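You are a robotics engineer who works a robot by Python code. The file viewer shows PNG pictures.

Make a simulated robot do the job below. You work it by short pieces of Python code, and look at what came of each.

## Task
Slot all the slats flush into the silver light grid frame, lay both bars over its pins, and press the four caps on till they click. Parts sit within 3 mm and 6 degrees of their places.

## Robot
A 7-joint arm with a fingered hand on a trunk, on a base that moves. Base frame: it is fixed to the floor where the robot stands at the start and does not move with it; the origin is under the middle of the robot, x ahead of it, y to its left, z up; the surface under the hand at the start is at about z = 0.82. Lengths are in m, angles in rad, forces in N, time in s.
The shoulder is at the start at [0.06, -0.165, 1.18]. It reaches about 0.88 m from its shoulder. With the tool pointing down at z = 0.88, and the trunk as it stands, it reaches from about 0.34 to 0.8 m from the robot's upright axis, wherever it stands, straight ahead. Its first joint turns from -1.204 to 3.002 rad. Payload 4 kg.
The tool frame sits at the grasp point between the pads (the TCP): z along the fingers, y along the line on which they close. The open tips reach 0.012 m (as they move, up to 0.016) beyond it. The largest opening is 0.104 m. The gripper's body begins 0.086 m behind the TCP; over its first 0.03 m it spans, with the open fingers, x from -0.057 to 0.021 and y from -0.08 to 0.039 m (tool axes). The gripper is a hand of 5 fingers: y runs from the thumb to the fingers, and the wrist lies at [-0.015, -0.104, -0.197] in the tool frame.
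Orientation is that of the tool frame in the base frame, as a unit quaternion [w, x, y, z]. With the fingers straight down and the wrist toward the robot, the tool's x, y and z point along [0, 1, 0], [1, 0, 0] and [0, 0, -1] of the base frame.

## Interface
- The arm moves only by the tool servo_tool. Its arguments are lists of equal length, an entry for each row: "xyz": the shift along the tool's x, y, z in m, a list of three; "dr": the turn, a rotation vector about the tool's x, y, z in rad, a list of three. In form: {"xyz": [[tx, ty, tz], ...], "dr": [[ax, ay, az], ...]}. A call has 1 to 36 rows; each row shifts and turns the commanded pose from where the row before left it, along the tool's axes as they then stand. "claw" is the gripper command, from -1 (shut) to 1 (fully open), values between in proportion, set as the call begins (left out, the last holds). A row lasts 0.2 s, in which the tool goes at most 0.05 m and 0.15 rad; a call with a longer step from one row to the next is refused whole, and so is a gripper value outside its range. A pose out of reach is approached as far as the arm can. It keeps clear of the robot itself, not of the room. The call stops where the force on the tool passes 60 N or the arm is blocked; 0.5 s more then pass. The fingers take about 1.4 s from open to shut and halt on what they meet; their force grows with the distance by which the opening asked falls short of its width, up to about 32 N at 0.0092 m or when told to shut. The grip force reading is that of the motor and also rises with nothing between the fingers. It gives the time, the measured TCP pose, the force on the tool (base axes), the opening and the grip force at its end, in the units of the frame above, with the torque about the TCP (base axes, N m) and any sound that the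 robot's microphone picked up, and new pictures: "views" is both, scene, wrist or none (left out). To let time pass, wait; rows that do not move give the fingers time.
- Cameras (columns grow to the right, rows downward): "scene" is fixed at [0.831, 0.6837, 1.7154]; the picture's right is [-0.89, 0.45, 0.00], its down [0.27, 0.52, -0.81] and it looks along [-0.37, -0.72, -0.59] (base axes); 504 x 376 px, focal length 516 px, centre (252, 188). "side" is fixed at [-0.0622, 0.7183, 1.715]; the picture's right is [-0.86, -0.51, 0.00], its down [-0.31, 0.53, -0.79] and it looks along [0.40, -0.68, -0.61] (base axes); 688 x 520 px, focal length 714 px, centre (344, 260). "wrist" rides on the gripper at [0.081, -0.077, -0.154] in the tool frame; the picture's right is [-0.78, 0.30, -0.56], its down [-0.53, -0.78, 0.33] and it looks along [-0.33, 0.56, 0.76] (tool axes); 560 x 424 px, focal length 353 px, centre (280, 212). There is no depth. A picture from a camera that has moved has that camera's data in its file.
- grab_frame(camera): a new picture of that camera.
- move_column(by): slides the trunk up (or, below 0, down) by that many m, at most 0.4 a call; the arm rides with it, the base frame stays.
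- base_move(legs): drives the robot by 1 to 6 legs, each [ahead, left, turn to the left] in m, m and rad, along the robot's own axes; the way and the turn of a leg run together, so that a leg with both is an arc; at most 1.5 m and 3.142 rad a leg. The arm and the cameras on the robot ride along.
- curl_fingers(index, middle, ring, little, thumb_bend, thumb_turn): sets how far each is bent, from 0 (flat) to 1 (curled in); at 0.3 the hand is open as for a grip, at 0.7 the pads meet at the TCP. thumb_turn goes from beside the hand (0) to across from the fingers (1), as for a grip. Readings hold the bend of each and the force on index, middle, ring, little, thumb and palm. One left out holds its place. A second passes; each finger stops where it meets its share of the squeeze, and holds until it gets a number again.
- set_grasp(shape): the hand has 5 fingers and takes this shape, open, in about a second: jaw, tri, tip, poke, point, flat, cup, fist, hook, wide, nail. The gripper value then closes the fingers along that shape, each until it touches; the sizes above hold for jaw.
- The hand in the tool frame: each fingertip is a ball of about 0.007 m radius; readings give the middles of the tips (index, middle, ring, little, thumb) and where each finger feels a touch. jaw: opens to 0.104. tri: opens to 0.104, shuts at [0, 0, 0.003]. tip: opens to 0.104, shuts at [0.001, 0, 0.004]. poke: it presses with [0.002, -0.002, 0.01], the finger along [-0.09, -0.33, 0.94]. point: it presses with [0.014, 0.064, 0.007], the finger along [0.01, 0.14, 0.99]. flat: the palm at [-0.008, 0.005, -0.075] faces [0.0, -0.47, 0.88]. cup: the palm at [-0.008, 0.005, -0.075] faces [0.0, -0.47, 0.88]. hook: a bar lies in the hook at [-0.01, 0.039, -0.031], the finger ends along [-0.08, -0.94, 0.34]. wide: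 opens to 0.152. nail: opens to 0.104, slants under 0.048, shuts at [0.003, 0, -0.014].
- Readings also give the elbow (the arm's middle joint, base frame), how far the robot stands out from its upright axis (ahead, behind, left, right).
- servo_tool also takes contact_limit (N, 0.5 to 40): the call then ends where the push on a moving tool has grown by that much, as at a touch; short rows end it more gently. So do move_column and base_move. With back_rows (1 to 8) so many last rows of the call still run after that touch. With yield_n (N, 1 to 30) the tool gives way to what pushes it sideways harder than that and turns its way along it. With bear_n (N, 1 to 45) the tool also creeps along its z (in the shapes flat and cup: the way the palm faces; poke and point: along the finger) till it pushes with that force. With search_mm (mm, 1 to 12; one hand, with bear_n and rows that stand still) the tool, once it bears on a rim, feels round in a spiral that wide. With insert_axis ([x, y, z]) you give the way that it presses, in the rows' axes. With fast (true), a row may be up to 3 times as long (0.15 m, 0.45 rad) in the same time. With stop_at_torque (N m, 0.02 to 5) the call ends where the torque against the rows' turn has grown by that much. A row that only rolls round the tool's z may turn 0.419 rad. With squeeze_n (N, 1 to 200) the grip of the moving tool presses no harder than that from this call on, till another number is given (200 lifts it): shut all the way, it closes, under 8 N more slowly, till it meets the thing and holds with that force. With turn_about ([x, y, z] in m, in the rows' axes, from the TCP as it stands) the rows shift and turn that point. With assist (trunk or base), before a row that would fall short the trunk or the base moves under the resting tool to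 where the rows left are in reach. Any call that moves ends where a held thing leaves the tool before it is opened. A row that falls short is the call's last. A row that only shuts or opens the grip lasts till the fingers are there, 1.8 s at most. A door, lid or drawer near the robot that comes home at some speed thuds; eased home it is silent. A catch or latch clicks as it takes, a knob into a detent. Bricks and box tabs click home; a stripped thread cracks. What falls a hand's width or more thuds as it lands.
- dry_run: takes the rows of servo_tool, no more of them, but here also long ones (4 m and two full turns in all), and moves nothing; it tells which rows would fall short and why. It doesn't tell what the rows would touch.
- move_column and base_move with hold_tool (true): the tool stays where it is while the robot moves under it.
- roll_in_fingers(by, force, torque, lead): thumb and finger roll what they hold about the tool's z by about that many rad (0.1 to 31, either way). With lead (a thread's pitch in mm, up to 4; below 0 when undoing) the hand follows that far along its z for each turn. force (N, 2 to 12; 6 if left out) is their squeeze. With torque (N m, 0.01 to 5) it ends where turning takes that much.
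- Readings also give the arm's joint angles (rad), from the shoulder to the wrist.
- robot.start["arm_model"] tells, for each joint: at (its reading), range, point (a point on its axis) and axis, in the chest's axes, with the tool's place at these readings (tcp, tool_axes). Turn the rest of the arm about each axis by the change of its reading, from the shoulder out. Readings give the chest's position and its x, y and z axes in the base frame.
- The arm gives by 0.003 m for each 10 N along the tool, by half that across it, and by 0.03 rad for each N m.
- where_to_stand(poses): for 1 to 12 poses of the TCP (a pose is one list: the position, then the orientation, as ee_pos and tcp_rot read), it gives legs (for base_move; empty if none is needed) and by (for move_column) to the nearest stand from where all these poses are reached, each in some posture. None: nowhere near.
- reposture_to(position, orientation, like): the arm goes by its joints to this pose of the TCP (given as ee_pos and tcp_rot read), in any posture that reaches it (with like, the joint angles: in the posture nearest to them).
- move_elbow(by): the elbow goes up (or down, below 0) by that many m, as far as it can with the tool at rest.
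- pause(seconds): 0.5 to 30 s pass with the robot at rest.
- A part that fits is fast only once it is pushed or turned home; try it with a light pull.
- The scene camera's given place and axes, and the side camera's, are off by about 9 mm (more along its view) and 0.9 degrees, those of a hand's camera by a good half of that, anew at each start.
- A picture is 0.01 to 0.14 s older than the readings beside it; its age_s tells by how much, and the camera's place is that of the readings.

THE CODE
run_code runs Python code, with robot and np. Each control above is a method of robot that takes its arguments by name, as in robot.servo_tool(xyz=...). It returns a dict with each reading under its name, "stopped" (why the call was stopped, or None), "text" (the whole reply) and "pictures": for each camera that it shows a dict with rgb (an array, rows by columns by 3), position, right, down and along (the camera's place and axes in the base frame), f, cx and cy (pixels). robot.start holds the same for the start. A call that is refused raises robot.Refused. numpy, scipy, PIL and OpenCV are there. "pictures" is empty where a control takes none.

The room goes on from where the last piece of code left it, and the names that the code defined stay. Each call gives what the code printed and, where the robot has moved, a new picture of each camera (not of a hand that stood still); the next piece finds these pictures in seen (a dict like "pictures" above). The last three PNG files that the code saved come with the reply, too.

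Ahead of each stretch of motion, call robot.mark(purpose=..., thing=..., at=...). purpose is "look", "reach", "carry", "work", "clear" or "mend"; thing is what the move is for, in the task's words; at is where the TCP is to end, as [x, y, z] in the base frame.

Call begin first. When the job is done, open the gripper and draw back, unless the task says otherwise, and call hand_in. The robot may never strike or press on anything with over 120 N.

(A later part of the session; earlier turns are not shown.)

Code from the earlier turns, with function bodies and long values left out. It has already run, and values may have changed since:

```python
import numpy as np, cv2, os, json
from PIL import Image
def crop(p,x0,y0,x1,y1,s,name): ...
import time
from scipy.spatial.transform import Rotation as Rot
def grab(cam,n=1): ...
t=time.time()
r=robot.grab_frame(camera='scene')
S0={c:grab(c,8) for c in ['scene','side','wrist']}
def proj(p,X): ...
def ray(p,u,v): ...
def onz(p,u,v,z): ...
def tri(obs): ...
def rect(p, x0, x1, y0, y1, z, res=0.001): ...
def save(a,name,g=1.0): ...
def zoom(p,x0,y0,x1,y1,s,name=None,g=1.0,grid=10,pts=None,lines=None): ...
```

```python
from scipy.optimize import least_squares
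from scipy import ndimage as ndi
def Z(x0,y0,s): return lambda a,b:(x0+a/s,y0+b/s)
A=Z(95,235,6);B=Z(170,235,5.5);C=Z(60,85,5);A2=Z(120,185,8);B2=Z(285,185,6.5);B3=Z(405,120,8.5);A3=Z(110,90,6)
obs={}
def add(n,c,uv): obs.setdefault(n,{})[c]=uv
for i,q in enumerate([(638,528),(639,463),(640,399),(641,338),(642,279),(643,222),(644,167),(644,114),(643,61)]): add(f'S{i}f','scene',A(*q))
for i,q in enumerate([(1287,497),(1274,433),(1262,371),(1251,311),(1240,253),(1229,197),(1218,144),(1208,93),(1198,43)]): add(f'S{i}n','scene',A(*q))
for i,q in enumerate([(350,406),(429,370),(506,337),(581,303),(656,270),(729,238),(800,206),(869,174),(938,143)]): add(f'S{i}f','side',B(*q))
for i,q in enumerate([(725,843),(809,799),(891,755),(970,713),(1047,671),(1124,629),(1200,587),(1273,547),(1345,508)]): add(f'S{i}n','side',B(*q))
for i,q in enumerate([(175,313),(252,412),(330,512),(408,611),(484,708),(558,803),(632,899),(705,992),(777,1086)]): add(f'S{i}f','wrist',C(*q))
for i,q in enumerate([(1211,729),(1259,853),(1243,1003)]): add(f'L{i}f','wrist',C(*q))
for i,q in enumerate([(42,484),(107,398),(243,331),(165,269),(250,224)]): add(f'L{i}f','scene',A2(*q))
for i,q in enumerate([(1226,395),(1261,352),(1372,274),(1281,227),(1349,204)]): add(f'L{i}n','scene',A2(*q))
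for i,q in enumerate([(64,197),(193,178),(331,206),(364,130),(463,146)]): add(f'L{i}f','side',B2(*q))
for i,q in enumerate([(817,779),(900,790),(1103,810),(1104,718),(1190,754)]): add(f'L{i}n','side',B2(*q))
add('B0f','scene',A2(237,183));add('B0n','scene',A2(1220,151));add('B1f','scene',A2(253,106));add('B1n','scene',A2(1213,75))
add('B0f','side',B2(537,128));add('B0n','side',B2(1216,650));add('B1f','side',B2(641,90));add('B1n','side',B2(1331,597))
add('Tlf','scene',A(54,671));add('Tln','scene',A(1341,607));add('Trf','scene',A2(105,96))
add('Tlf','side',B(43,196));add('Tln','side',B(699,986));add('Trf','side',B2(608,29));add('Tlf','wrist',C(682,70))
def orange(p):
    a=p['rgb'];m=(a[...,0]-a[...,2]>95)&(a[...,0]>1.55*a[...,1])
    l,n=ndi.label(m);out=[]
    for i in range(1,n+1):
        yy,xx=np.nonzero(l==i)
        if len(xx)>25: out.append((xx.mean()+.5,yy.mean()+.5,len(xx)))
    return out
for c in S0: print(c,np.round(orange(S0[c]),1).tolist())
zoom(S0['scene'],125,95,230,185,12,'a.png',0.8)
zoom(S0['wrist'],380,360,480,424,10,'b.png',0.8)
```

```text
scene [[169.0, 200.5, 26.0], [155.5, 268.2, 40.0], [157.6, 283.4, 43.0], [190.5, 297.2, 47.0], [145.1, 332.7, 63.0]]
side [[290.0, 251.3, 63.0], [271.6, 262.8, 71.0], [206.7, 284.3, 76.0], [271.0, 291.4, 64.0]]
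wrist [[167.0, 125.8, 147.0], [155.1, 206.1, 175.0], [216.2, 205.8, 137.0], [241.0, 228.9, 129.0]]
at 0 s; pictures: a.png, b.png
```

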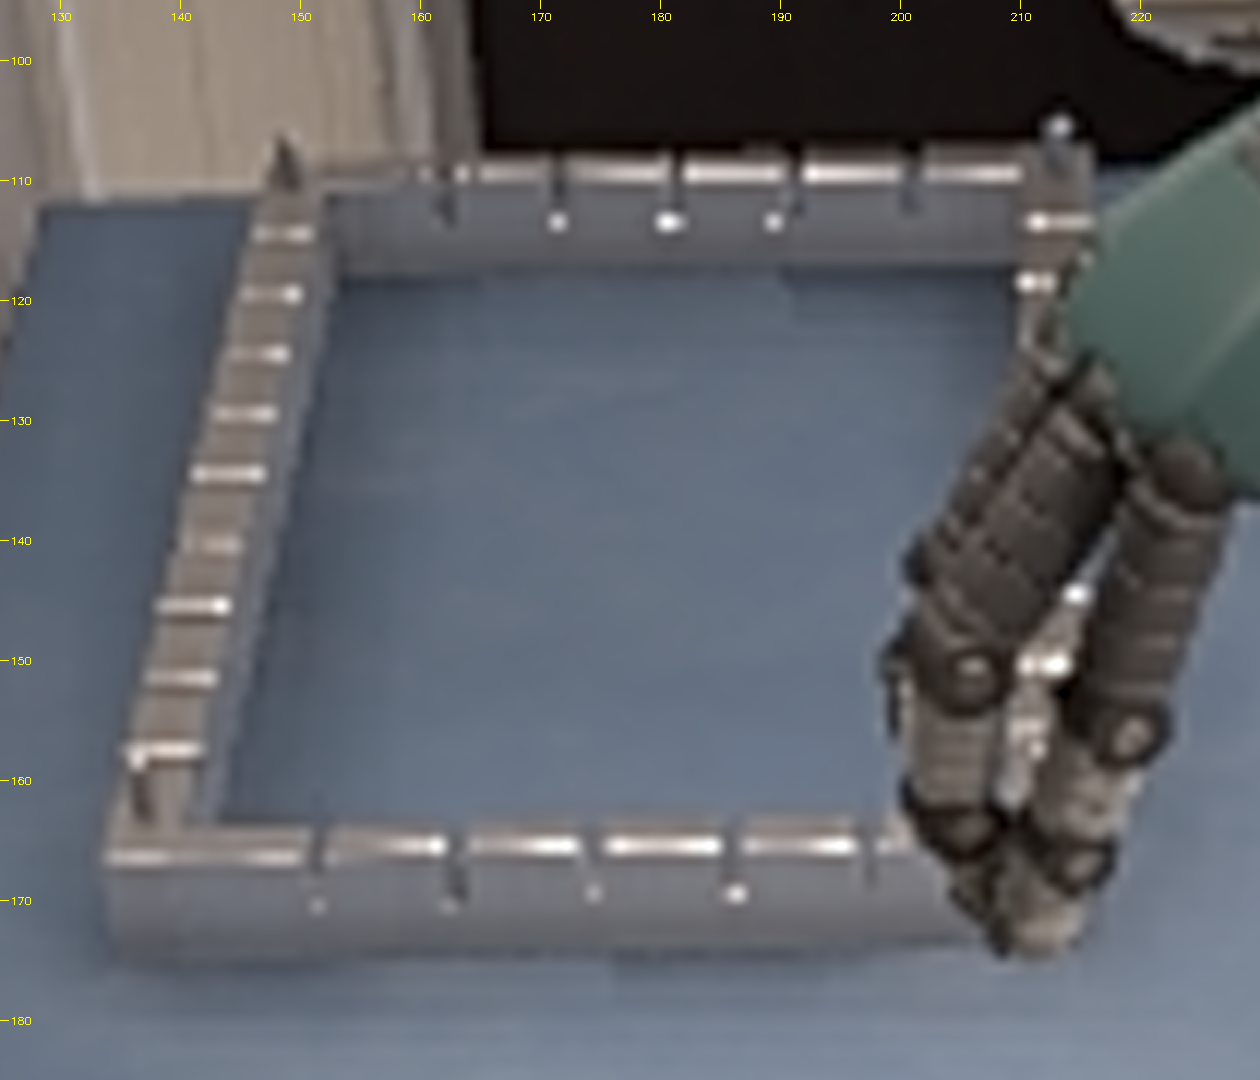

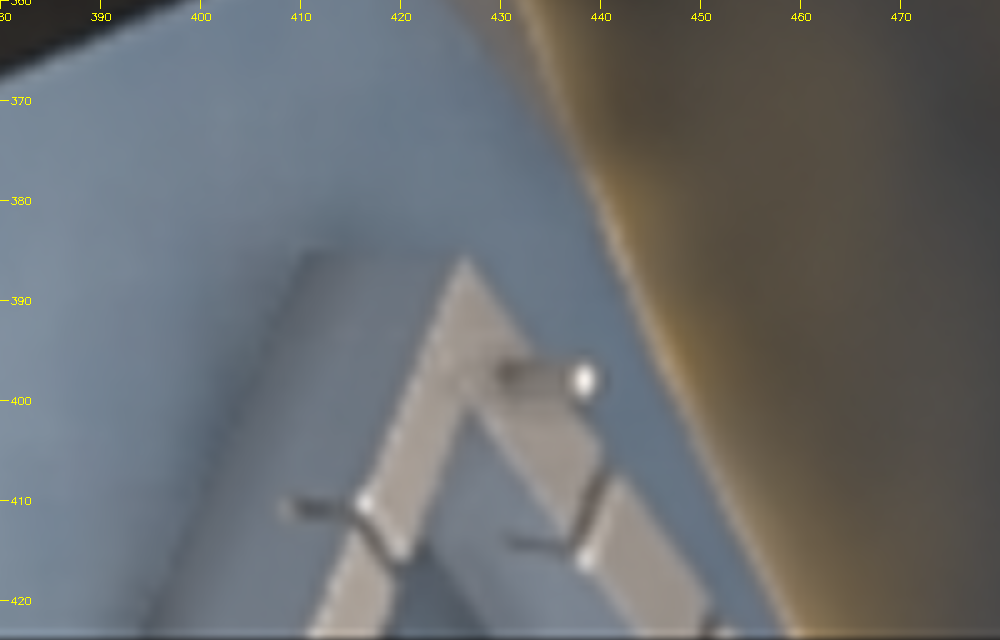

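```python
A4=Z(125,95,12);C4=Z(380,360,10)
for n,s,d,w in [('C0',(145.0,332.9),(206.6,284.5),(167.0,125.8)),('C1',(190.4,297.6),(271.2,291.9),(155.1,206.1)),('C2',(157.7,284.0),(271.5,263.0),(216.2,205.8)),('C3',(155.3,269.0),(289.8,251.6),(241.0,228.9))]:
    add(n,'scene',s);add(n,'side',d);add(n,'wrist',w)
add('Flf','scene',A4(103,860));add('Flf','side',B3(87,360));add('Flf','wrist',C4(464,255))
add('Flfb','scene',A4(110,962));add('Flfb','side',B3(88,462));add('Flfb','wrist',C4(303,252))
add('Plf','scene',A4(136,757));add('Plf','side',B3(161,304));add('Plf','wrist',C4(587,380))
add('Fs0','scene',A4(316,858));add('Fs0','side',B3(210,445));add('Fs0','wrist',C4(360,512))
names=list(obs)
def camcor(p,c):
    R=Rot.from_rotvec(c[3:6]).as_matrix()
    q=dict(p);q['position']=p['position']+c[:3]
    for k in('right','down','along'): q[k]=R@p[k]
    return q
cams=['scene','side','wrist']
X0=np.array([tri([(S0[c],*uv) for c,uv in obs[n].items()])[0] for n in names])
def res(x):
    cs={c:camcor(S0[c],x[6*i:6*i+6]) for i,c in enumerate(cams)}
    X=x[18:].reshape(-1,3);r=[]
    for n,P in zip(names,X):
        for c,uv in obs[n].items(): r+=list((proj(cs[c],P)-uv)/0.3)
    for i,s in enumerate([1,1,0.55]):
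        r+=list(x[6*i:6*i+3]/(0.006*s))+list(x[6*i+3:6*i+6]/(0.009*s))
    zs=np.array([P[2] for n,P in zip(names,X) if n[0] in 'SL'])
    r+=list((zs-zs.mean())/0.0005)
    zs=np.array([P[2] for n,P in zip(names,X) if n[0] in 'T'])
    r+=list((zs-zs.mean())/0.0005)
    return np.array(r)
sol=least_squares(res,np.r_[np.zeros(18),X0.ravel()],loss='soft_l1')
print(sol.cost,np.round(sol.x[:18].reshape(3,6),4))
PX=dict(zip(names,sol.x[18:].reshape(-1,3)))
CS={c:camcor(S0[c],sol.x[6*i:6*i+6]) for i,c in enumerate(cams)}
d=PX['Tlf']-PX['Tln'];th=np.arctan2(d[1],d[0]);print('th',np.degrees(th))
for n in names:
    print(n,np.round(PX[n],4),[np.round(proj(CS[c],PX[n])-uv,1).tolist() for c,uv in obs[n].items()])
for k in ['S0','S4','S8','L0','L1','L2','L3','L4','B0','B1']:
    d=PX[k+'f']-PX[k+'n'];print(k,np.round(np.linalg.norm(d),4),np.round(np.degrees(np.arctan2(d[1],d[0])),2),np.round((PX[k+'f']+PX[k+'n'])/2,4))
```

```text
43.35035078330276 [[-0.0077 -0.0044  0.0015  0.0112  0.0019 -0.0058]
 [-0.0001  0.0039  0.0032  0.0097 -0.0001  0.0129]
 [ 0.0016  0.0001 -0.0014 -0.0079 -0.0037 -0.0011]]
th -23.4502622215378
S0f [0.5967 0.0251 0.8642] [[-0.2, 0.0], [0.1, 0.1], [-0.0, 0.0]]
S1f [ 0.5853 -0.0011  0.8642] [[-0.2, -0.1], [-0.1, 0.4], [0.0, 0.1]]
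S2f [ 0.5738 -0.0278  0.8641] [[-0.2, -0.1], [-0.1, 0.2], [-0.0, 0.1]]
S3f [ 0.5624 -0.0546  0.864 ] [[-0.4, -0.2], [0.1, 0.2], [-0.1, -0.0]]
S4f [ 0.5509 -0.0813  0.8641] [[-0.4, -0.2], [-0.0, 0.2], [-0.1, 0.0]]
S5f [ 0.5393 -0.1077  0.8642] [[-0.4, -0.1], [-0.1, 0.2], [-0.1, 0.1]]
S6f [ 0.5277 -0.1344  0.8642] [[-0.4, -0.1], [0.1, 0.3], [-0.0, 0.0]]
S7f [ 0.5163 -0.1609  0.8643] [[-0.3, 0.0], [0.2, 0.4], [0.0, -0.0]]
S8f [ 0.5046 -0.1878  0.8644] [[0.0, 0.4], [0.3, 0.4], [0.2, -0.1]]
S0n [0.3907 0.1148 0.8637] [[0.4, 0.1], [-0.0, -0.4]]
S1n [0.3793 0.0885 0.8636] [[0.4, 0.0], [-0.1, -0.4]]
S2n [0.3679 0.062  0.8637] [[0.3, -0.0], [-0.1, -0.2]]
S3n [0.3566 0.0359 0.8638] [[0.2, 0.1], [-0.0, -0.2]]
S4n [0.3455 0.0097 0.864 ] [[0.1, 0.2], [0.1, -0.2]]
S5n [ 0.3341 -0.0171  0.8641] [[-0.0, 0.2], [0.1, -0.1]]
S6n [ 0.3229 -0.0443  0.8641] [[-0.1, 0.0], [0.1, 0.1]]
S7n [ 0.3117 -0.0709  0.8642] [[-0.3, 0.0], [0.1, 0.2]]
S8n [ 0.3004 -0.0977  0.8643] [[-0.4, 0.0], [0.1, 0.2]]
L0f [ 0.669  -0.2726  0.8635] [[-0.1, -0.4], [0.1, -0.1], [0.3, -0.4]]
L1f [ 0.6398 -0.3025  0.8636] [[-0.1, -0.0], [0.1, -0.4], [-0.1, -0.4]]
L2f [ 0.5926 -0.3119  0.8637] [[-0.0, -0.1], [0.3, 0.0], [0.1, -0.3]]
L3f [ 0.6057 -0.3528  0.8639] [[0.0, -0.1], [-0.1, 0.0]]
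L4f [ 0.5737 -0.3623  0.8637] [[0.2, -0.1], [-0.1, -0.2]]
L0n [ 0.3326 -0.146   0.8642] [[-0.2, 0.0], [0.1, 0.2]]
L1n [ 0.3127 -0.1567  0.8638] [[0.3, 0.6], [0.0, -1.0]]
L2n [ 0.2611 -0.1758  0.8638] [[0.2, -0.1], [-0.1, -0.1]]
L3n [ 0.2761 -0.2099  0.864 ] [[-0.1, -0.1], [-0.0, 0.1]]
L4n [ 0.25   -0.2093  0.8638] [[0.2, 0.1], [-0.0, -0.2]]
B0f [ 0.5674 -0.4009  0.8503] [[0.0, 0.1], [0.0, -0.1]]
B0n [ 0.2661 -0.2677  0.8512] [[-0.0, -0.1], [-0.0, 0.1]]
B1f [ 0.5491 -0.4394  0.8498] [[0.0, 0.1], [0.0, -0.1]]
B1n [ 0.247  -0.3071  0.8508] [[-0.1, -0.3], [-0.1, 0.2]]
Tlf [ 0.7864 -0.0335  0.8316] [[0.2, 0.0], [-0.2, -0.2], [0.0, 0.0]]
Tln [0.3835 0.1413 0.8316] [[0.0, -0.3], [-0.1, 0.1]]
Trf [ 0.5891 -0.4906  0.8321] [[-0.4, 0.3], [0.3, 0.2]]
C0 [ 0.7028 -0.0226  0.8395] [[0.2, 0.0], [-0.1, 0.1], [0.2, -0.0]]
C1 [ 0.5844 -0.0683  0.8403] [[0.0, 0.1], [0.0, -0.1], [-0.0, -0.0]]
C2 [ 0.6352 -0.1391  0.8402] [[0.3, 0.2], [-0.0, -0.1], [0.1, 0.0]]
C3 [ 0.625  -0.1874  0.8404] [[0.1, 0.0], [-0.1, 0.0], [0.1, 0.0]]
Flf [ 0.5513 -0.5953  0.8619] [[-0.1, -0.3], [0.1, 0.0], [-0.1, -0.1]]
Flfb [ 0.5521 -0.6009  0.8259] [[0.1, 0.3], [-0.1, 0.1], [0.3, 0.1]]
Plf [ 0.5366 -0.6081  0.8774] [[0.1, 0.5], [-0.1, 0.0], [0.2, 0.0]]
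Fs0 [ 0.5044 -0.575   0.8605] [[-0.2, -0.3], [-0.1, -0.1], [-0.3, 0.1]]
S0 0.2247 -23.53 [0.4937 0.0699 0.8639]
S4 0.2246 -23.88 [ 0.4482 -0.0358  0.864 ]
S8 0.2231 -23.8 [ 0.4025 -0.1427  0.8643]
L0 0.3594 -20.63 [ 0.5008 -0.2093  0.8639]
L1 0.3581 -24.02 [ 0.4763 -0.2296  0.8637]
L2 0.3584 -22.31 [ 0.4268 -0.2439  0.8637]
L3 0.3592 -23.45 [ 0.4409 -0.2814  0.864 ]
L4 0.358 -25.29 [ 0.4119 -0.2858  0.8638]
B0 0.3295 -23.85 [ 0.4167 -0.3343  0.8508]
B1 0.3298 -23.65 [ 0.398  -0.3733  0.8503]
at 0 s; pictures: none, as the robot has not moved
```

```python
TH=np.radians(-23.6)
Vv=np.array([np.cos(TH),np.sin(TH),0]);Uu=np.array([np.sin(TH),-np.cos(TH),0]);Zz=np.array([0,0,1.])
def W(u,v,z): return np.multiply.outer(u,Uu)+np.multiply.outer(v,Vv)+np.multiply.outer(z,Zz)
def T(X): X=np.asarray(X);return np.stack([X@Uu,X@Vv,X[...,2]],-1)
for n in names:
    if n[0] in 'LBTCFP' or n in('S0f','S0n','S8f','S8n'): print(n,np.round(T(PX[n]),4))
for nm,c,uv in [('tab ln','scene',(348,343)),('tab lf','scene',(64,356)),('tab rf','scene',(128.5,112.5)),('tab rn','scene',(287.5,108.5)),('tab ln','side',(308,447)),('tab lf','side',(155,256))]:
    print(nm,np.round(T(onz(CS[c],*uv,0.825)),3))
a=np.linspace(0,2*np.pi,100)
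L=[(proj(CS['scene'],np.c_[0.24*np.cos(a),0.24*np.sin(a),np.full(100,z)]),col) for z,col in[(0.0,(0,255,0)),(0.25,(255,0,0))]]
L.append((proj(CS['scene'],W(np.linspace(-0.3,0.8,20),np.full(20,0.25),np.full(20,0.25))),(0,255,255)))
zoom(S0['scene'],200,150,504,376,4,'a.png',0.6,lines=L,grid=20)
L=[(proj(CS['side'],np.c_[0.24*np.cos(a),0.24*np.sin(a),np.full(100,z)]),col) for z,col in[(0.0,(0,255,0)),(0.25,(255,0,0))]]
zoom(S0['side'],150,250,688,520,2.5,'b.png',0.6,lines=L,grid=20)
```

```text
S0f [-0.2619  0.5367  0.8642]
S8f [-0.0299  0.5375  0.8644]
S0n [-0.2616  0.3121  0.8637]
S8n [-0.0307  0.3144  0.8643]
L0f [-0.018   0.7221  0.8635]
L1f [0.021  0.7074 0.8636]
L2f [0.0485 0.6679 0.8637]
L3f [0.0808 0.6963 0.8639]
L4f [0.1023 0.6708 0.8637]
L0n [6.000e-04 3.633e-01 8.642e-01]
L1n [0.0184 0.3493 0.8638]
L2n [0.0566 0.3096 0.8638]
L3n [0.0818 0.337  0.864 ]
L4n [0.0917 0.3129 0.8638]
B0f [0.1402 0.6805 0.8503]
B0n [0.1388 0.351  0.8512]
B1f [0.1828 0.6791 0.8498]
B1n [0.1825 0.3493 0.8508]
Tlf [-0.2842  0.7341  0.8316]
Tln [-0.283   0.2949  0.8316]
Trf [0.2137 0.7363 0.8321]
C0 [-0.2606  0.6531  0.8395]
C1 [-0.1714  0.5629  0.8403]
C2 [-0.1268  0.6378  0.8402]
C3 [-0.0785  0.6477  0.8404]
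Flf [0.3248 0.7435 0.8619]
Flfb [0.3296 0.7465 0.8259]
Plf [0.3424 0.7352 0.8774]
Fs0 [0.325  0.6925 0.8605]
tab ln [-0.299  0.235  0.825]
tab lf [-0.296  0.813  0.825]
tab rf [0.729 0.814 0.825]
tab rn [0.73  0.238 0.825]
tab ln [-0.3    0.237  0.825]
tab lf [-0.299  0.812  0.825]
at 0 s; pictures: a.png, b.png
```

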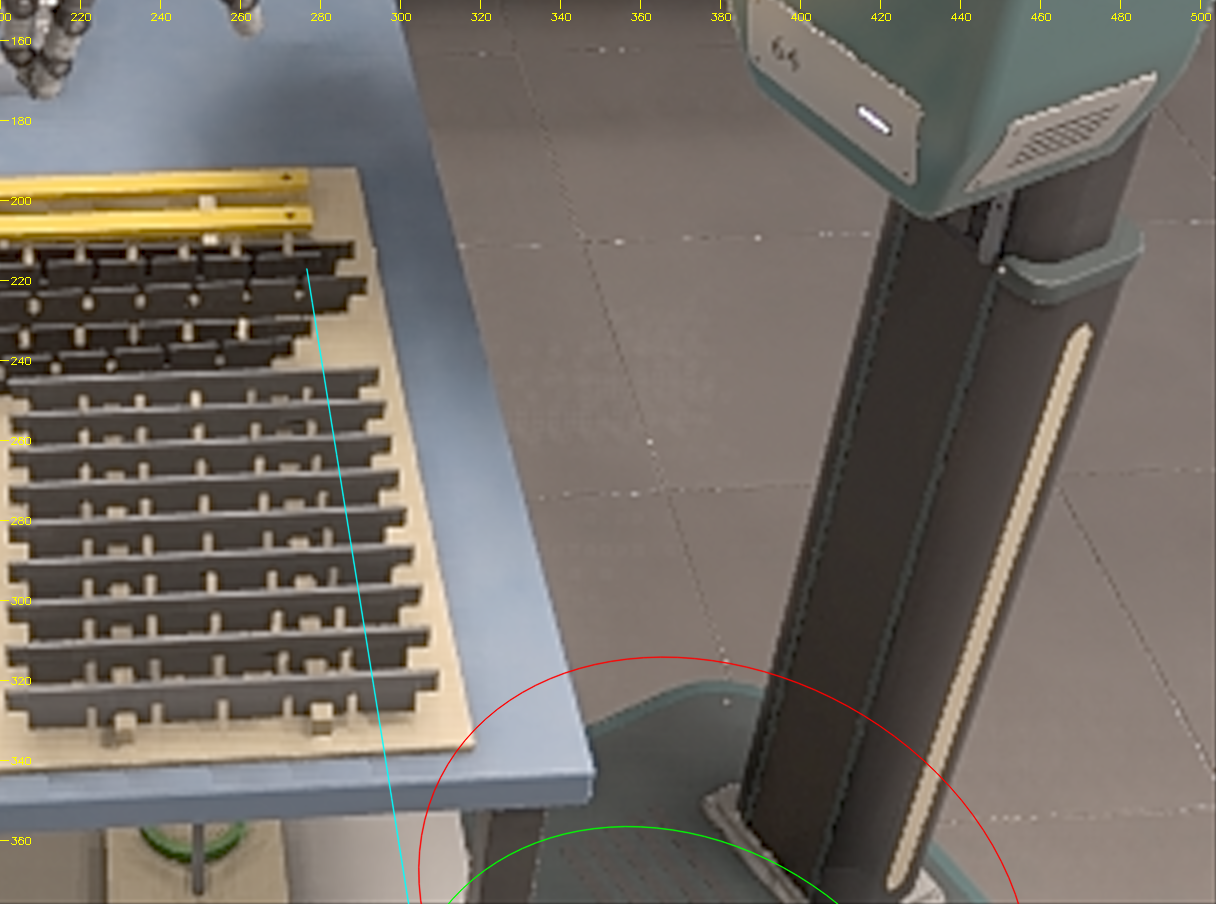

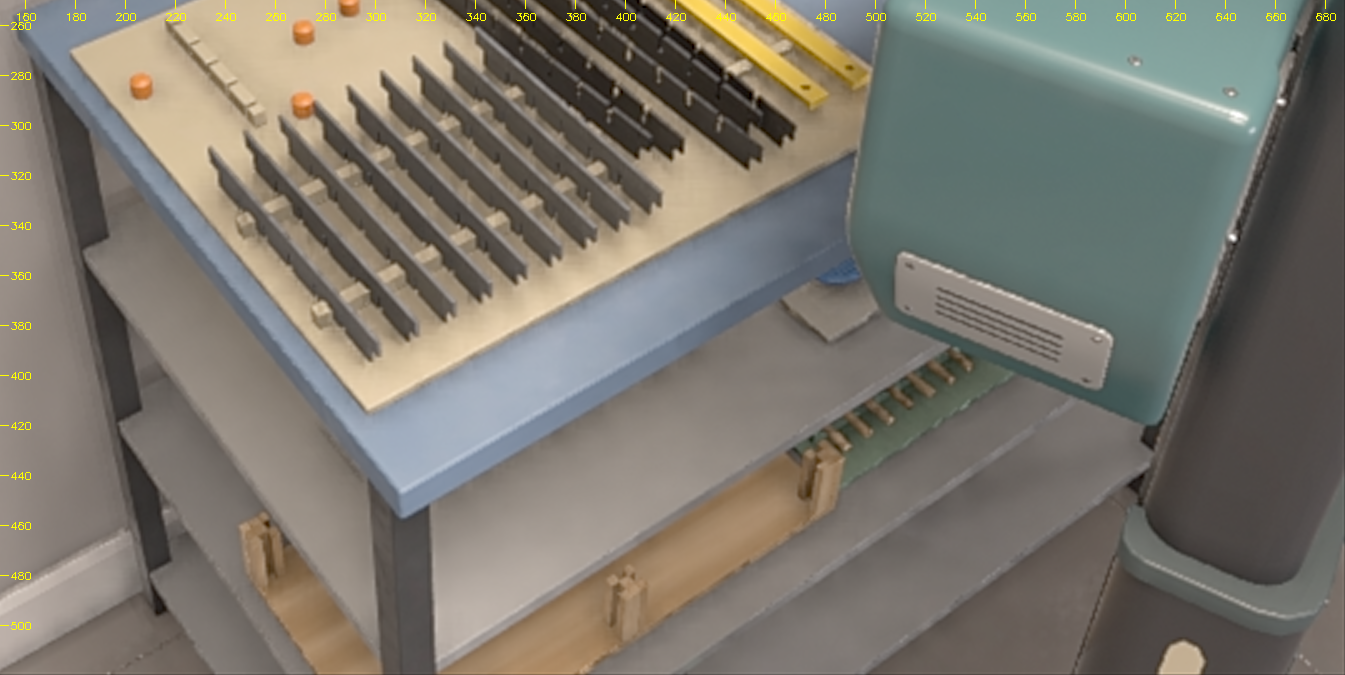

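```python
AM=robot.start['arm_model']
q0=np.array(AM['at']);RNG=np.array(AM['range']);APT=np.array(AM['point']);AAX=np.array(AM['axis']);AAX/=np.linalg.norm(AAX,axis=1)[:,None]
R0t=np.array(AM['tool_axes']).T
def rodr(a,t):
    K=np.array([[0,-a[2],a[1]],[a[2],0,-a[0]],[-a[1],a[0],0]]);return np.eye(3)+np.sin(t)*K+(1-np.cos(t))*K@K
def fk(q):
    R=np.eye(3);t=np.zeros(3);pts=[];axs=[]
    for i in range(7):
        pts.append(R@APT[i]+t);axs.append(R@AAX[i])
        Ri=rodr(AAX[i],q[i]-q0[i]);t=t+R@(APT[i]-Ri@APT[i]);R=R@Ri
    return R@np.array(AM['tcp'])+t,R@R0t,np.array(pts),np.array(axs)
def ik(p,R,q,n=60):
    q=q.copy();mid=RNG.mean(1);hw=(RNG[:,1]-RNG[:,0])/2
    for it in range(n):
        pp,RR,pts,axs=fk(q)
        e=np.r_[p-pp,0.3*Rot.from_matrix(R@RR.T).as_rotvec()]
        J=np.vstack([np.cross(axs,pp-pts).T,0.3*axs.T])
        Jp=J.T@np.linalg.inv(J@J.T+1e-4*np.eye(6))
        s=(q-mid)/hw
        dq=Jp@e+(np.eye(7)-np.linalg.pinv(J)@J)@(-0.3*s**5)*(1 if it<n-10 else 0)
        dq*=min(1,0.3/max(1e-9,np.abs(dq).max()))
        q=np.clip(q+dq,RNG[:,0],RNG[:,1])
    return q,np.linalg.norm(e),np.min(np.minimum(q-RNG[:,0],RNG[:,1]-q))
def Rdown(yaw):
    # yaw of tool y measured from +v, positive to the left (toward -u)
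    y=np.cos(yaw)*Vv-np.sin(yaw)*Uu;z=-Zz;return np.c_[np.cross(y,z),y,z]
def quat(R):
    q=Rot.from_matrix(R).as_quat();return [float(q[3]),float(q[0]),float(q[1]),float(q[2])]
def Rq(q): return Rot.from_quat([q[1],q[2],q[3],q[0]]).as_matrix()
d90=np.pi/2
tests=[('L0',-0.009,0.543,[d90,-d90]),('L4',0.097,0.49,[d90,-d90]),('B1',0.183,0.515,[d90,-d90]),('Fnear',0.505,0.565,[0]),('Ffar',0.505,0.735,[0]),
('S0',-0.262,0.425,[d90,-d90]),('S8',-0.03,0.425,[d90,-d90]),('Fl',0.375,0.63,[d90,-d90]),('Fr',0.635,0.63,[d90,-d90]),('C0',-0.26,0.653,[0,0.8]),('Prf',0.67,0.735,[0,-0.6])]
for cz in [1.18,1.08]:
  for sh in [0,0.12,0.24,0.36]:
    print('chest',cz,'shift',sh)
    s=''
    for n,u,v,ys in tests:
        for y in ys:
            p=W(u-sh,v,0.865-cz);q,e,m=ik(p,Rdown(y),q0)
            s+=f'{n}{int(np.degrees(y)):+d}:'+('X%.0f '%(e*1000) if e>0.002 else '%.2f '%m)
    print(s)
```

```text
chest 1.18 shift 0
L0+90:X267 L0-90:0.26 L4+90:X311 L4-90:0.21 B1+90:X423 B1-90:0.17 Fnear+0:X102 Ffar+0:X271 S0+90:0.09 S0-90:0.19 S8+90:X148 S8-90:0.30 Fl+90:X676 Fl-90:0.41 Fr+90:X809 Fr-90:0.41 C0+0:0.63 C0+45:0.44 Prf+0:X340 Prf-34:X116 
chest 1.18 shift 0.12
L0+90:X199 L0-90:0.24 L4+90:X216 L4-90:0.27 B1+90:X297 B1-90:0.23 Fnear+0:0.60 Ffar+0:X18 S0+90:X6 S0-90:X176 S8+90:X13 S8-90:0.30 Fl+90:X547 Fl-90:0.30 Fr+90:X713 Fr-90:0.64 C0+0:X2 C0+45:0.19 Prf+0:X249 Prf-34:0.11 
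chest 1.18 shift 0.24
L0+90:X164 L0-90:0.12 L4+90:X130 L4-90:0.26 B1+90:X213 B1-90:0.27 Fnear+0:0.53 Ffar+0:0.46 S0+90:X108 S0-90:X278 S8+90:0.09 S8-90:0.17 Fl+90:X426 Fl-90:0.27 Fr+90:X637 Fr-90:0.44 C0+0:X147 C0+45:X93 Prf+0:X89 Prf-34:0.80 
chest 1.18 shift 0.36
L0+90:X185 L0-90:X120 L4+90:X88 L4-90:0.14 B1+90:X146 B1-90:0.22 Fnear+0:0.40 Ffar+0:0.70 S0+90:X352 S0-90:X424 S8+90:X10 S8-90:X112 Fl+90:X352 Fl-90:0.26 Fr+90:X597 Fr-90:0.31 C0+0:X286 C0+45:X228 Prf+0:0.29 Prf-34:0.63 
chest 1.08 shift 0
L0+90:X226 L0-90:0.19 L4+90:X261 L4-90:0.11 B1+90:X387 B1-90:0.02 Fnear+0:X86 Ffar+0:X203 S0+90:0.01 S0-90:0.14 S8+90:X128 S8-90:0.25 Fl+90:X598 Fl-90:0.20 Fr+90:X699 Fr-90:0.57 C0+0:0.66 C0+45:0.39 Prf+0:X327 Prf-34:X115 
chest 1.08 shift 0.12
L0+90:X169 L0-90:0.18 L4+90:X180 L4-90:0.21 B1+90:X250 B1-90:0.15 Fnear+0:0.26 Ffar+0:X12 S0+90:X8 S0-90:X194 S8+90:X38 S8-90:0.25 Fl+90:X478 Fl-90:0.14 Fr+90:X690 Fr-90:0.41 C0+0:0.17 C0+45:0.23 Prf+0:X226 Prf-34:0.19 
chest 1.08 shift 0.24
L0+90:X139 L0-90:0.04 L4+90:X113 L4-90:0.21 B1+90:X179 B1-90:0.21 Fnear+0:0.46 Ffar+0:0.37 S0+90:X82 S0-90:X268 S8+90:0.01 S8-90:0.12 Fl+90:X376 Fl-90:0.15 Fr+90:X629 Fr-90:0.23 C0+0:X139 C0+45:X75 Prf+0:X68 Prf-34:0.69 
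chest 1.08 shift 0.36
L0+90:X154 L0-90:X116 L4+90:X77 L4-90:0.08 B1+90:X124 B1-90:0.17 Fnear+0:0.35 Ffar+0:0.69 S0+90:X298 S0-90:X408 S8+90:X10 S8-90:X203 Fl+90:X308 Fl-90:0.17 Fr+90:X504 Fr-90:0.14 C0+0:X280 C0+45:X214 Prf+0:0.23 Prf-34:0.69
at 0 s; pictures: none, as the robot has not moved
```

```python
def pose(u,v,z,yaw): return [float(a) for a in W(u,v,z)]+quat(Rdown(yaw))
setL=[pose(-0.009,0.56,0.865,-d90),pose(0.1,0.58,0.865,-d90),pose(0.49,0.565,0.86,0),pose(0.49,0.70,0.86,0),pose(0.49,0.70,0.95,0),pose(0.183,0.515,0.85,-d90)]
setS=[pose(-0.262,0.44,0.865,-d90),pose(-0.262,0.44,0.93,-d90),pose(0.635,0.65,0.86,-d90),pose(0.635,0.65,0.93,-d90)]
for s in [setL,setS,setL+setS]:
    print(robot.where_to_stand(poses=s)['text'])
rng=np.random.default_rng(0)
def allik(p,R,n=24):
    out=[]
    for i in range(n):
        q=rng.uniform(RNG[:,0],RNG[:,1]); q[:4]=q0[:4]+rng.normal(0,0.4,4)
        q,e,m=ik(p,R,np.clip(q,RNG[:,0],RNG[:,1]),50)
        if e<0.001: out.append((np.round(q,2),round(m,2),np.round(fk(q)[2][3],2)))
    return out
for nm,u,v,y in [('L0',-0.009,0.56,-d90),('L0+',-0.009,0.56,d90),('F',0.49,0.63,0),('Fr',0.635,0.63,-d90)]:
    print(nm)
    seen_=[]
    for q,m,el in sorted(allik(W(u-0.1,v,0.865-1.18),Rdown(y)),key=lambda a:-a[1]):
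        if all(np.abs(q-s).max()>0.8 for s in seen_): seen_.append(q);print('  ',q,m,el)
```

```text
legs: [[-0.075, -0.15, 0.0], [0.0, 0.0, 0.262]]
by: -0.1
legs: [[-0.075, -0.15, 0.0], [0.0, 0.0, 1.047]]
by: -0.1
legs: [[-0.075, -0.15, 0.0], [0.0, 0.0, 1.047]]
by: -0.1
L0
   [ 1.63  0.28 -2.07  1.25 -1.5   1.76 -0.24] 0.24 [ 0.39 -0.24  0.01]
   [ 1.6   0.3  -2.01  1.25  1.59 -1.8   2.91] 0.09 [ 0.39 -0.24  0.  ]
L0+
   [ 0.95  0.83 -1.03  1.59  1.52 -1.08 -0.6 ] 0.92 [ 0.26 -0.4  -0.13]
   [ 1.33  0.9  -1.58  1.59 -1.36  0.81  2.52] 0.49 [ 0.28 -0.42 -0.05]
   [ 0.74  0.69 -0.66  1.59 -1.81  1.3   2.51] 0.49 [ 0.25 -0.37 -0.19]
F
   [ 0.89  1.7  -1.36  1.51  1.44 -0.5   0.39] 0.87 [ 0.04 -0.5   0.02]
   [-0.28  1.03  0.57  1.51  0.98 -1.1   0.08] 0.87 [ 0.03 -0.46 -0.16]
   [-0.09  1.83 -0.64  1.51  1.66 -0.27  0.4 ] 0.73 [ 0.08 -0.49  0.08]
   [1.63 0.34 1.98 1.51 2.19 1.14 1.43] 0.58 [ 0.37 -0.29  0.01]
   [-0.53  2.08 -0.56  1.51 -2.29 -0.09 -1.63] 0.48 [ 0.15 -0.46  0.13]
   [ 0.6   1.71 -1.12  1.51 -1.67  0.45 -2.75] 0.26 [ 0.05 -0.5   0.03]
   [ 0.16  0.65  0.78  1.51 -2.57  1.46  2.84] 0.16 [ 0.11 -0.38 -0.26]
   [-0.69  1.28  0.6   1.51 -1.94  0.82 -2.89] 0.11 [ 0.01 -0.49 -0.08]
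Fr
   [ 1.22  1.43 -1.56  1.02 -2.1   1.31 -1.39] 0.7 [ 0.12 -0.5  -0.02]
   [ 0.84  0.53  1.08  1.02 -0.97 -1.35  0.75] 0.66 [ 0.28 -0.35 -0.18]
   [ 0.98  0.47  1.27  1.02  1.93  1.22 -2.46] 0.54 [ 0.31 -0.33 -0.16]
   [ 0.34  1.25 -0.22  1.02  0.6  -1.51  1.57] 0.5 [ 0.11 -0.48 -0.1 ]
at 0 s; pictures: scene, wrist, side
```

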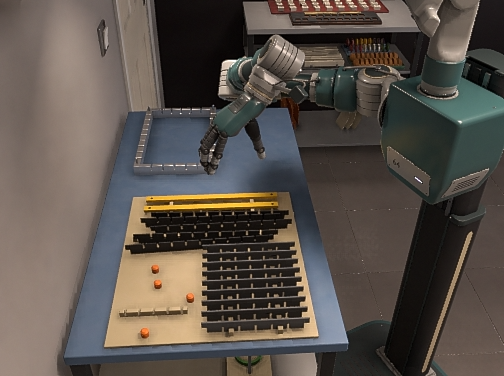

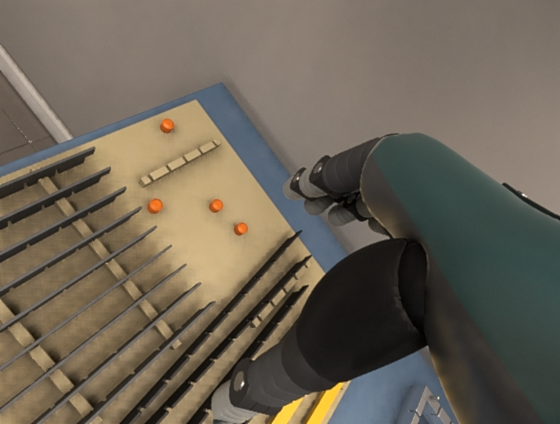

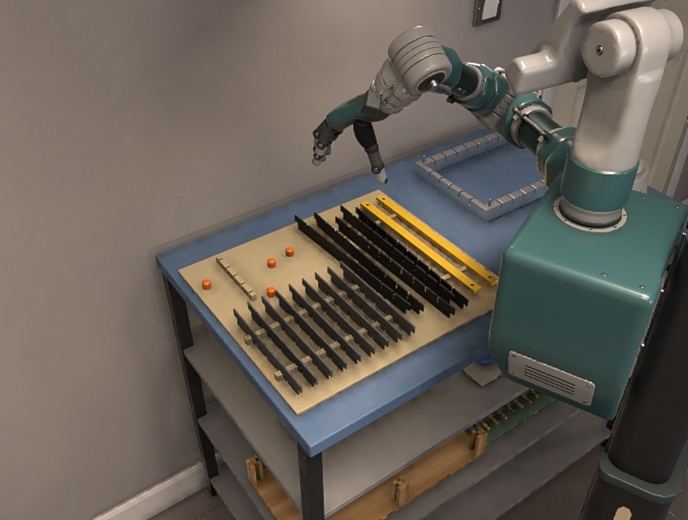

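```python
def rows_between(poses):
    xyz=[];dr=[]
    for (p0,R0),(p1,R1) in zip(poses[:-1],poses[1:]):
        xyz.append([float(a) for a in R0.T@(p1-p0)]);dr.append([float(a) for a in Rot.from_matrix(R0.T@R1).as_rotvec()])
    return xyz,dr
cur=robot.start
def Rz(a): return Rot.from_rotvec([0,0,a]).as_matrix()
def emu(way,sh,head=0,dz=0):
    ps=[(np.array(cur['ee_pos']),Rq(cur['tcp_rot']))]
    for u,v,z,y in way:
        ps.append((Rz(-head)@W(u-sh,v,z-dz),Rz(-head)@Rdown(y)))
    xyz,dr=rows_between(ps)
    return robot.dry_run(xyz=xyz,dr=dr)
wayL=[(-0.009,0.56,0.95,-d90),(-0.009,0.56,0.865,-d90),(-0.009,0.56,0.93,-d90),(0.49,0.70,0.93,0),(0.49,0.70,0.86,0),(0.49,0.565,0.86,0),(0.49,0.565,0.93,0),(0.1,0.56,0.93,-d90),(0.1,0.56,0.865,-d90)]
r=emu(wayL,0.18);print(r)
for sh,h in [(0.12,0),(0.24,0),(0.12,0.5),(0.12,1.0),(0.18,1.0)]:
    print(sh,h,emu(wayL,sh,h)['text'])
```

```text
{'stopped': None, 'text': 'every row is in reach\nfingertips at the last pose, as now bent (base frame): [[0.526, -0.206, 0.861], [0.51, -0.2, 0.86], [0.494, -0.193, 0.864], [0.481, -0.185, 0.883], [0.567, -0.096, 0.862]]', 'every row is in reach': '', 'fingertips at the last pose, as now bent (base frame)': [[0.526, -0.206, 0.861], [0.51, -0.2, 0.86], [0.494, -0.193, 0.864], [0.481, -0.185, 0.883], [0.567, -0.096, 0.862]], 'pictures': {}}
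0.12 0 every row is in reach
fingertips at the last pose, as now bent (base frame): [[0.502, -0.26, 0.861], [0.486, -0.255, 0.86], [0.47, -0.248, 0.864], [0.457, -0.24, 0.883], [0.543, -0.151, 0.862]]
0.24 0 every row is in reach
fingertips at the last pose, as now bent (base frame): [[0.55, -0.151, 0.861], [0.534, -0.145, 0.86], [0.518, -0.138, 0.864], [0.505, -0.13, 0.883], [0.591, -0.041, 0.862]]
0.12 0.5 would fall short: row 4, 5, 6 (row 4: joint 7 at its end (1 is at the shoulder); short by 0.009 m and 0.035 rad; another posture of the arm reaches the last pose; with assist the robot looks for a place from which the rows are in reach)
fingertips at the last pose, as now bent (base frame): [[0.315, -0.47, 0.861], [0.304, -0.457, 0.86], [0.293, -0.443, 0.864], [0.286, -0.43, 0.883], [0.404, -0.393, 0.862]]
0.12 1.0 would fall short: row 1, 2, 3, 4, 5, 6, 7, 8, 9 (row 1: joint 3, 6 at its end (1 is at the shoulder); short by 0.232 m and 1.361 rad; another posture of the arm reaches the last pose; with assist the robot looks for a place from which the rows are in reach)
fingertips at the last pose, as now bent (base frame): [[0.05, -0.564, 0.861], [0.047, -0.547, 0.86], [0.044, -0.531, 0.864], [0.044, -0.515, 0.883], [0.165, -0.539, 0.862]]
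0.18 1.0 would fall short: row 1, 2, 3, 4, 5, 6, 7, 8, 9 (row 1: joint 3, 6 at its end (1 is at the shoulder); short by 0.173 m and 1.1 rad; another posture of the arm reaches the last pose; with assist the robot looks for a place from which the rows are in reach)
fingertips at the last pose, as now bent (base frame): [[0.11, -0.554, 0.861], [0.106, -0.538, 0.86], [0.103, -0.521, 0.864], [0.103, -0.506, 0.883], [0.224, -0.53, 0.862]]
at 0 s; pictures: scene, wrist, side
```

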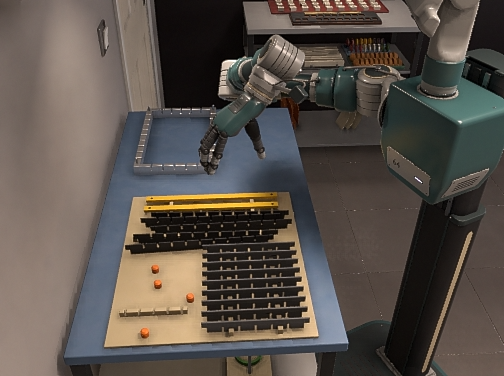

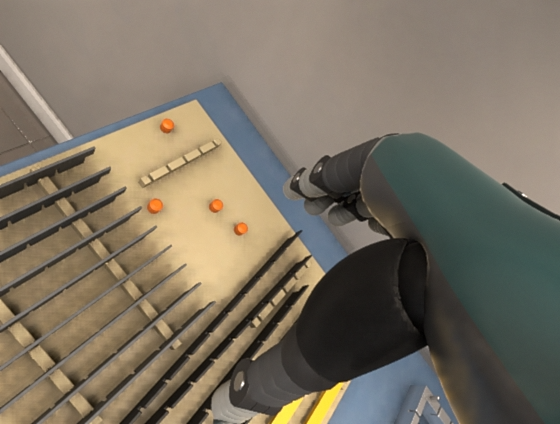

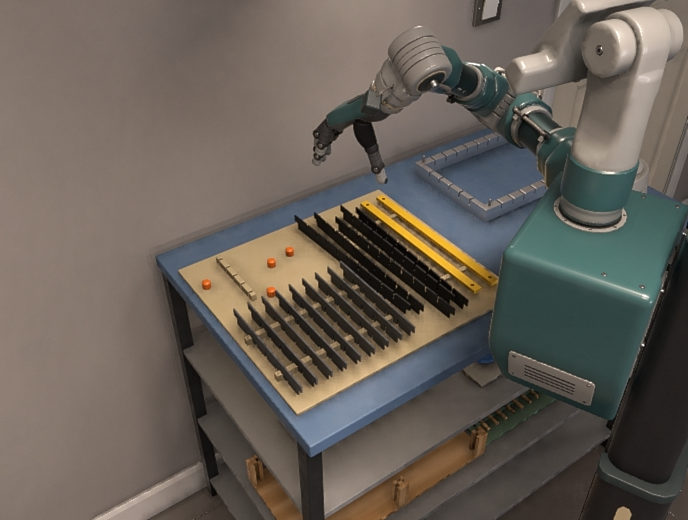

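```python
def short(t): return t.split('\n')[0][:210]
wayS=[(-0.03,0.44,0.93,-d90),(-0.03,0.44,0.865,-d90),(0.635,0.65,0.93,-d90),(0.635,0.65,0.86,-d90),(-0.145,0.44,0.93,-d90),(-0.145,0.44,0.865,-d90),(-0.262,0.44,0.93,-d90),(-0.262,0.44,0.865,-d90)]
wayB=[(0.183,0.515,0.93,-d90),(0.183,0.515,0.85,-d90),(0.505,0.735,0.93,0),(0.505,0.735,0.86,0.06),(0.505,0.525,0.86,0.06),(0.505,0.525,0.93,0.06)]
wayC=[(-0.26,0.653,0.93,0.3),(-0.26,0.653,0.84,0.3),(-0.08,0.65,0.84,0),(0.67,0.735,0.93,-0.6),(0.67,0.735,0.87,-0.6)]
for sh in [0.06,0.09,0.12,0.15,0.18]:
    print(sh)
    for w in (wayS,wayB,wayC): print('   ',short(emu(w,sh)['text']))
```

```text
0.06
    every row is in reach
    would fall short: row 3, 4, 5, 6 (row 3: joint 7 at its end (1 is at the shoulder); short by 0.02 m and 0.087 rad; another posture of the arm reaches the last pose; with assist the robot looks for a place from 
    would fall short: row 4, 5 (row 4: joint 7 at its end (1 is at the shoulder); short by 0.034 m and 0.035 rad; no clear posture reaches the last pose from here; it does with the base 0.0 m ahead and -0.1 to the 
0.09
    would fall short: row 7, 8 (row 7: joint 2, 6 at its end (1 is at the shoulder); short by 0.016 m and 0.0 rad; no clear posture reaches the last pose from here; it does with the base 0.1 m ahead and 0.0 to the 
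    would fall short: row 3, 4, 5 (row 3: joint 7 at its end (1 is at the shoulder); short by 0.01 m and 0.035 rad; another posture of the arm reaches the last pose; with assist the robot looks for a place from whi
    would fall short: row 5 (row 5: joint 7 at its end (1 is at the shoulder); short by 0.041 m and 0.0 rad; the last pose is in reach with the trunk moved by -0.05 m; with assist the robot looks for a place from w
0.12
    would fall short: row 7, 8 (row 7: joint 2, 6 at its end (1 is at the shoulder); short by 0.051 m and 0.0 rad; no clear posture reaches the last pose from here; it does with the base 0.071 m ahead and 0.071 to 
    would fall short: row 4 (row 4: joint 7 at its end (1 is at the shoulder); short by 0.06 m and 0.052 rad; another posture of the arm reaches the last pose; with assist the robot looks for a place from which the
    every row is in reach
0.15
    would fall short: row 7, 8 (row 7: joint 2, 6 at its end (1 is at the shoulder); short by 0.088 m and 0.0 rad; no clear posture reaches the last pose from here; it does with the base 0.071 m ahead and 0.071 to 
    every row is in reach
    would fall short: row 2 (row 2: the arm is stretched; short by 0.067 m and 0.0 rad; another posture of the arm reaches the last pose; with assist the robot looks for a place from which the rows are in reach)
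0.18
    would fall short: row 7, 8 (row 7: joint 2, 6 at its end (1 is at the shoulder); short by 0.127 m and 0.0 rad; no clear posture reaches the last pose from here; it does with the base 0.141 m ahead and 0.141 to 
    every row is in reach
    would fall short: row 1, 2 (row 1: joint 2 at its end (1 is at the shoulder); short by 0.022 m and 0.0 rad; another posture of the arm reaches the last pose; with assist the robot looks for a place from which t
at 0 s; pictures: scene, wrist, side
```

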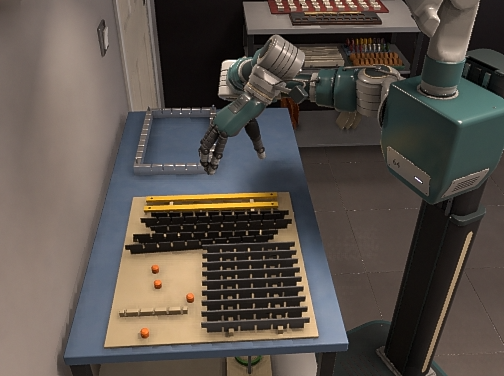

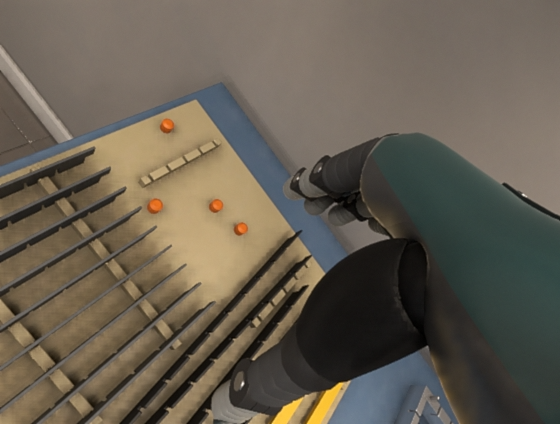

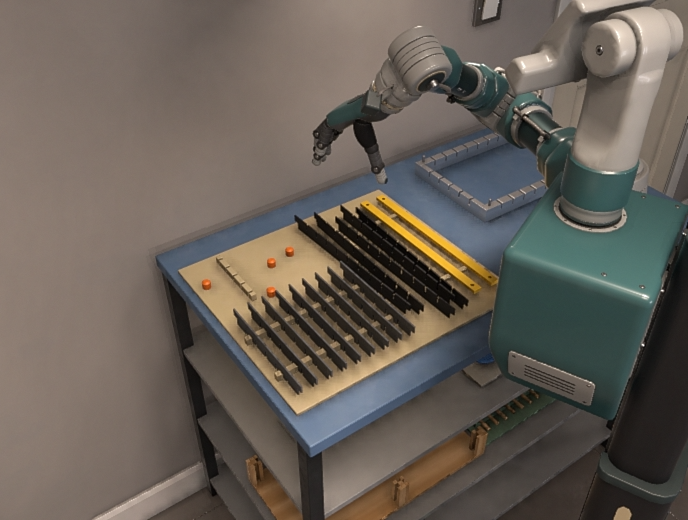

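```python
LOG=[];VIEWS=[]
def upd(r):
    global cur
    cur=r;LOG.append({k:v for k,v in r.items() if k not in('pictures',)});return r
def brief(r=None):
    r=r or cur
    R=Rq(r['tcp_rot']);y=R[:,1]
    print('t',r['time'],'uvz',np.round(T(np.array(r['ee_pos'])),4),'yaw %.2f'%np.degrees(np.arctan2(-y@Uu,y@Vv)),'F',r['force'],'Tq',r['wrist_torque'],'w',r['grip_width'],'gf',r['grip_force'],'stop',r['stopped'],{k:v for k,v in r.items() if 'sound' in k or 'hear' in k})
def look(tag,n=3,cam='wrist'):
    p=grab(cam,n);p['tag']=tag;p['cam']=cam;p['reading']={k:v for k,v in cur.items() if k!='pictures'};VIEWS.append(p);return p
S0['wrist']['tag']='start';S0['wrist']['cam']='wrist';S0['wrist']['reading']={k:v for k,v in robot.start.items() if k!='pictures'};VIEWS.append(S0['wrist'])
robot.mark(purpose='reach',thing='first long slat',at=[float(a) for a in W(-0.009,0.56,0.865)])
d=0.19*Uu-0.003*Vv
r=upd(robot.base_move(legs=[[float(d[0]),float(d[1]),0.0]]));print(r['text'])
p=look('afterbase')
print({a:b for a,b in p.items() if a not in('rgb','reading')})
zoom(p,0,0,560,424,2.5,'a.png',0.7,grid=20)
```

```text
time: 2.2
ee_pos: [0.3681, -0.3019, 1.1223]
tcp_rot: [-0.001, 0.709, 0.705, 0.0]
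force: [0.1, -0.2, 0.0]
wrist_torque: [0.01, -0.03, 0.0]
grip_width: 0.1034
grip_force: 0.0
shape: jaw
bend: [0.3, 0.3, 0.3, 0.3, 0.3, 0.97]
finger forces: [0.0, 0.1, 0.0, 0.0, 0.0, 0.0]
fingertips: [[0.0063, 0.058, 0.0023], [-0.0118, 0.0589, 0.0049], [-0.0274, 0.0586, -0.0003], [-0.0432, 0.0573, -0.019], [0.0, -0.0589, 0.001]]
joint angles: [1.405, 0.829, -0.843, 2.271, -1.943, 1.941, -1.967]
elbow: [0.2189, -0.5828, 1.1534]
trunk travel left (down, up): [-0.675, 0.235]
robot x, y, heading: [-0.0795, -0.1753, -0.004]
stands out: [0.524, 0.24, 0.24, 0.486]
chest position: [-0.0763, -0.1798, 1.1797]
chest axes: [[1.0, -0.0043, -0.002], [0.0043, 1.0, 0.003], [0.002, -0.003, 1.0]]
{'position': array([ 0.2931, -0.2206,  1.2759]), 'right': array([ 0.2937, -0.779 ,  0.554 ]), 'down': array([-0.7799, -0.5303, -0.3324]), 'along': array([ 0.5528, -0.3345, -0.7633]), 'f': 353.0, 'cx': 280.0, 'cy': 212.0, 'age_s': 0.132, 'tag': 'afterbase', 'cam': 'wrist'}
at 2 s; pictures: scene, wrist, side, a.png
```

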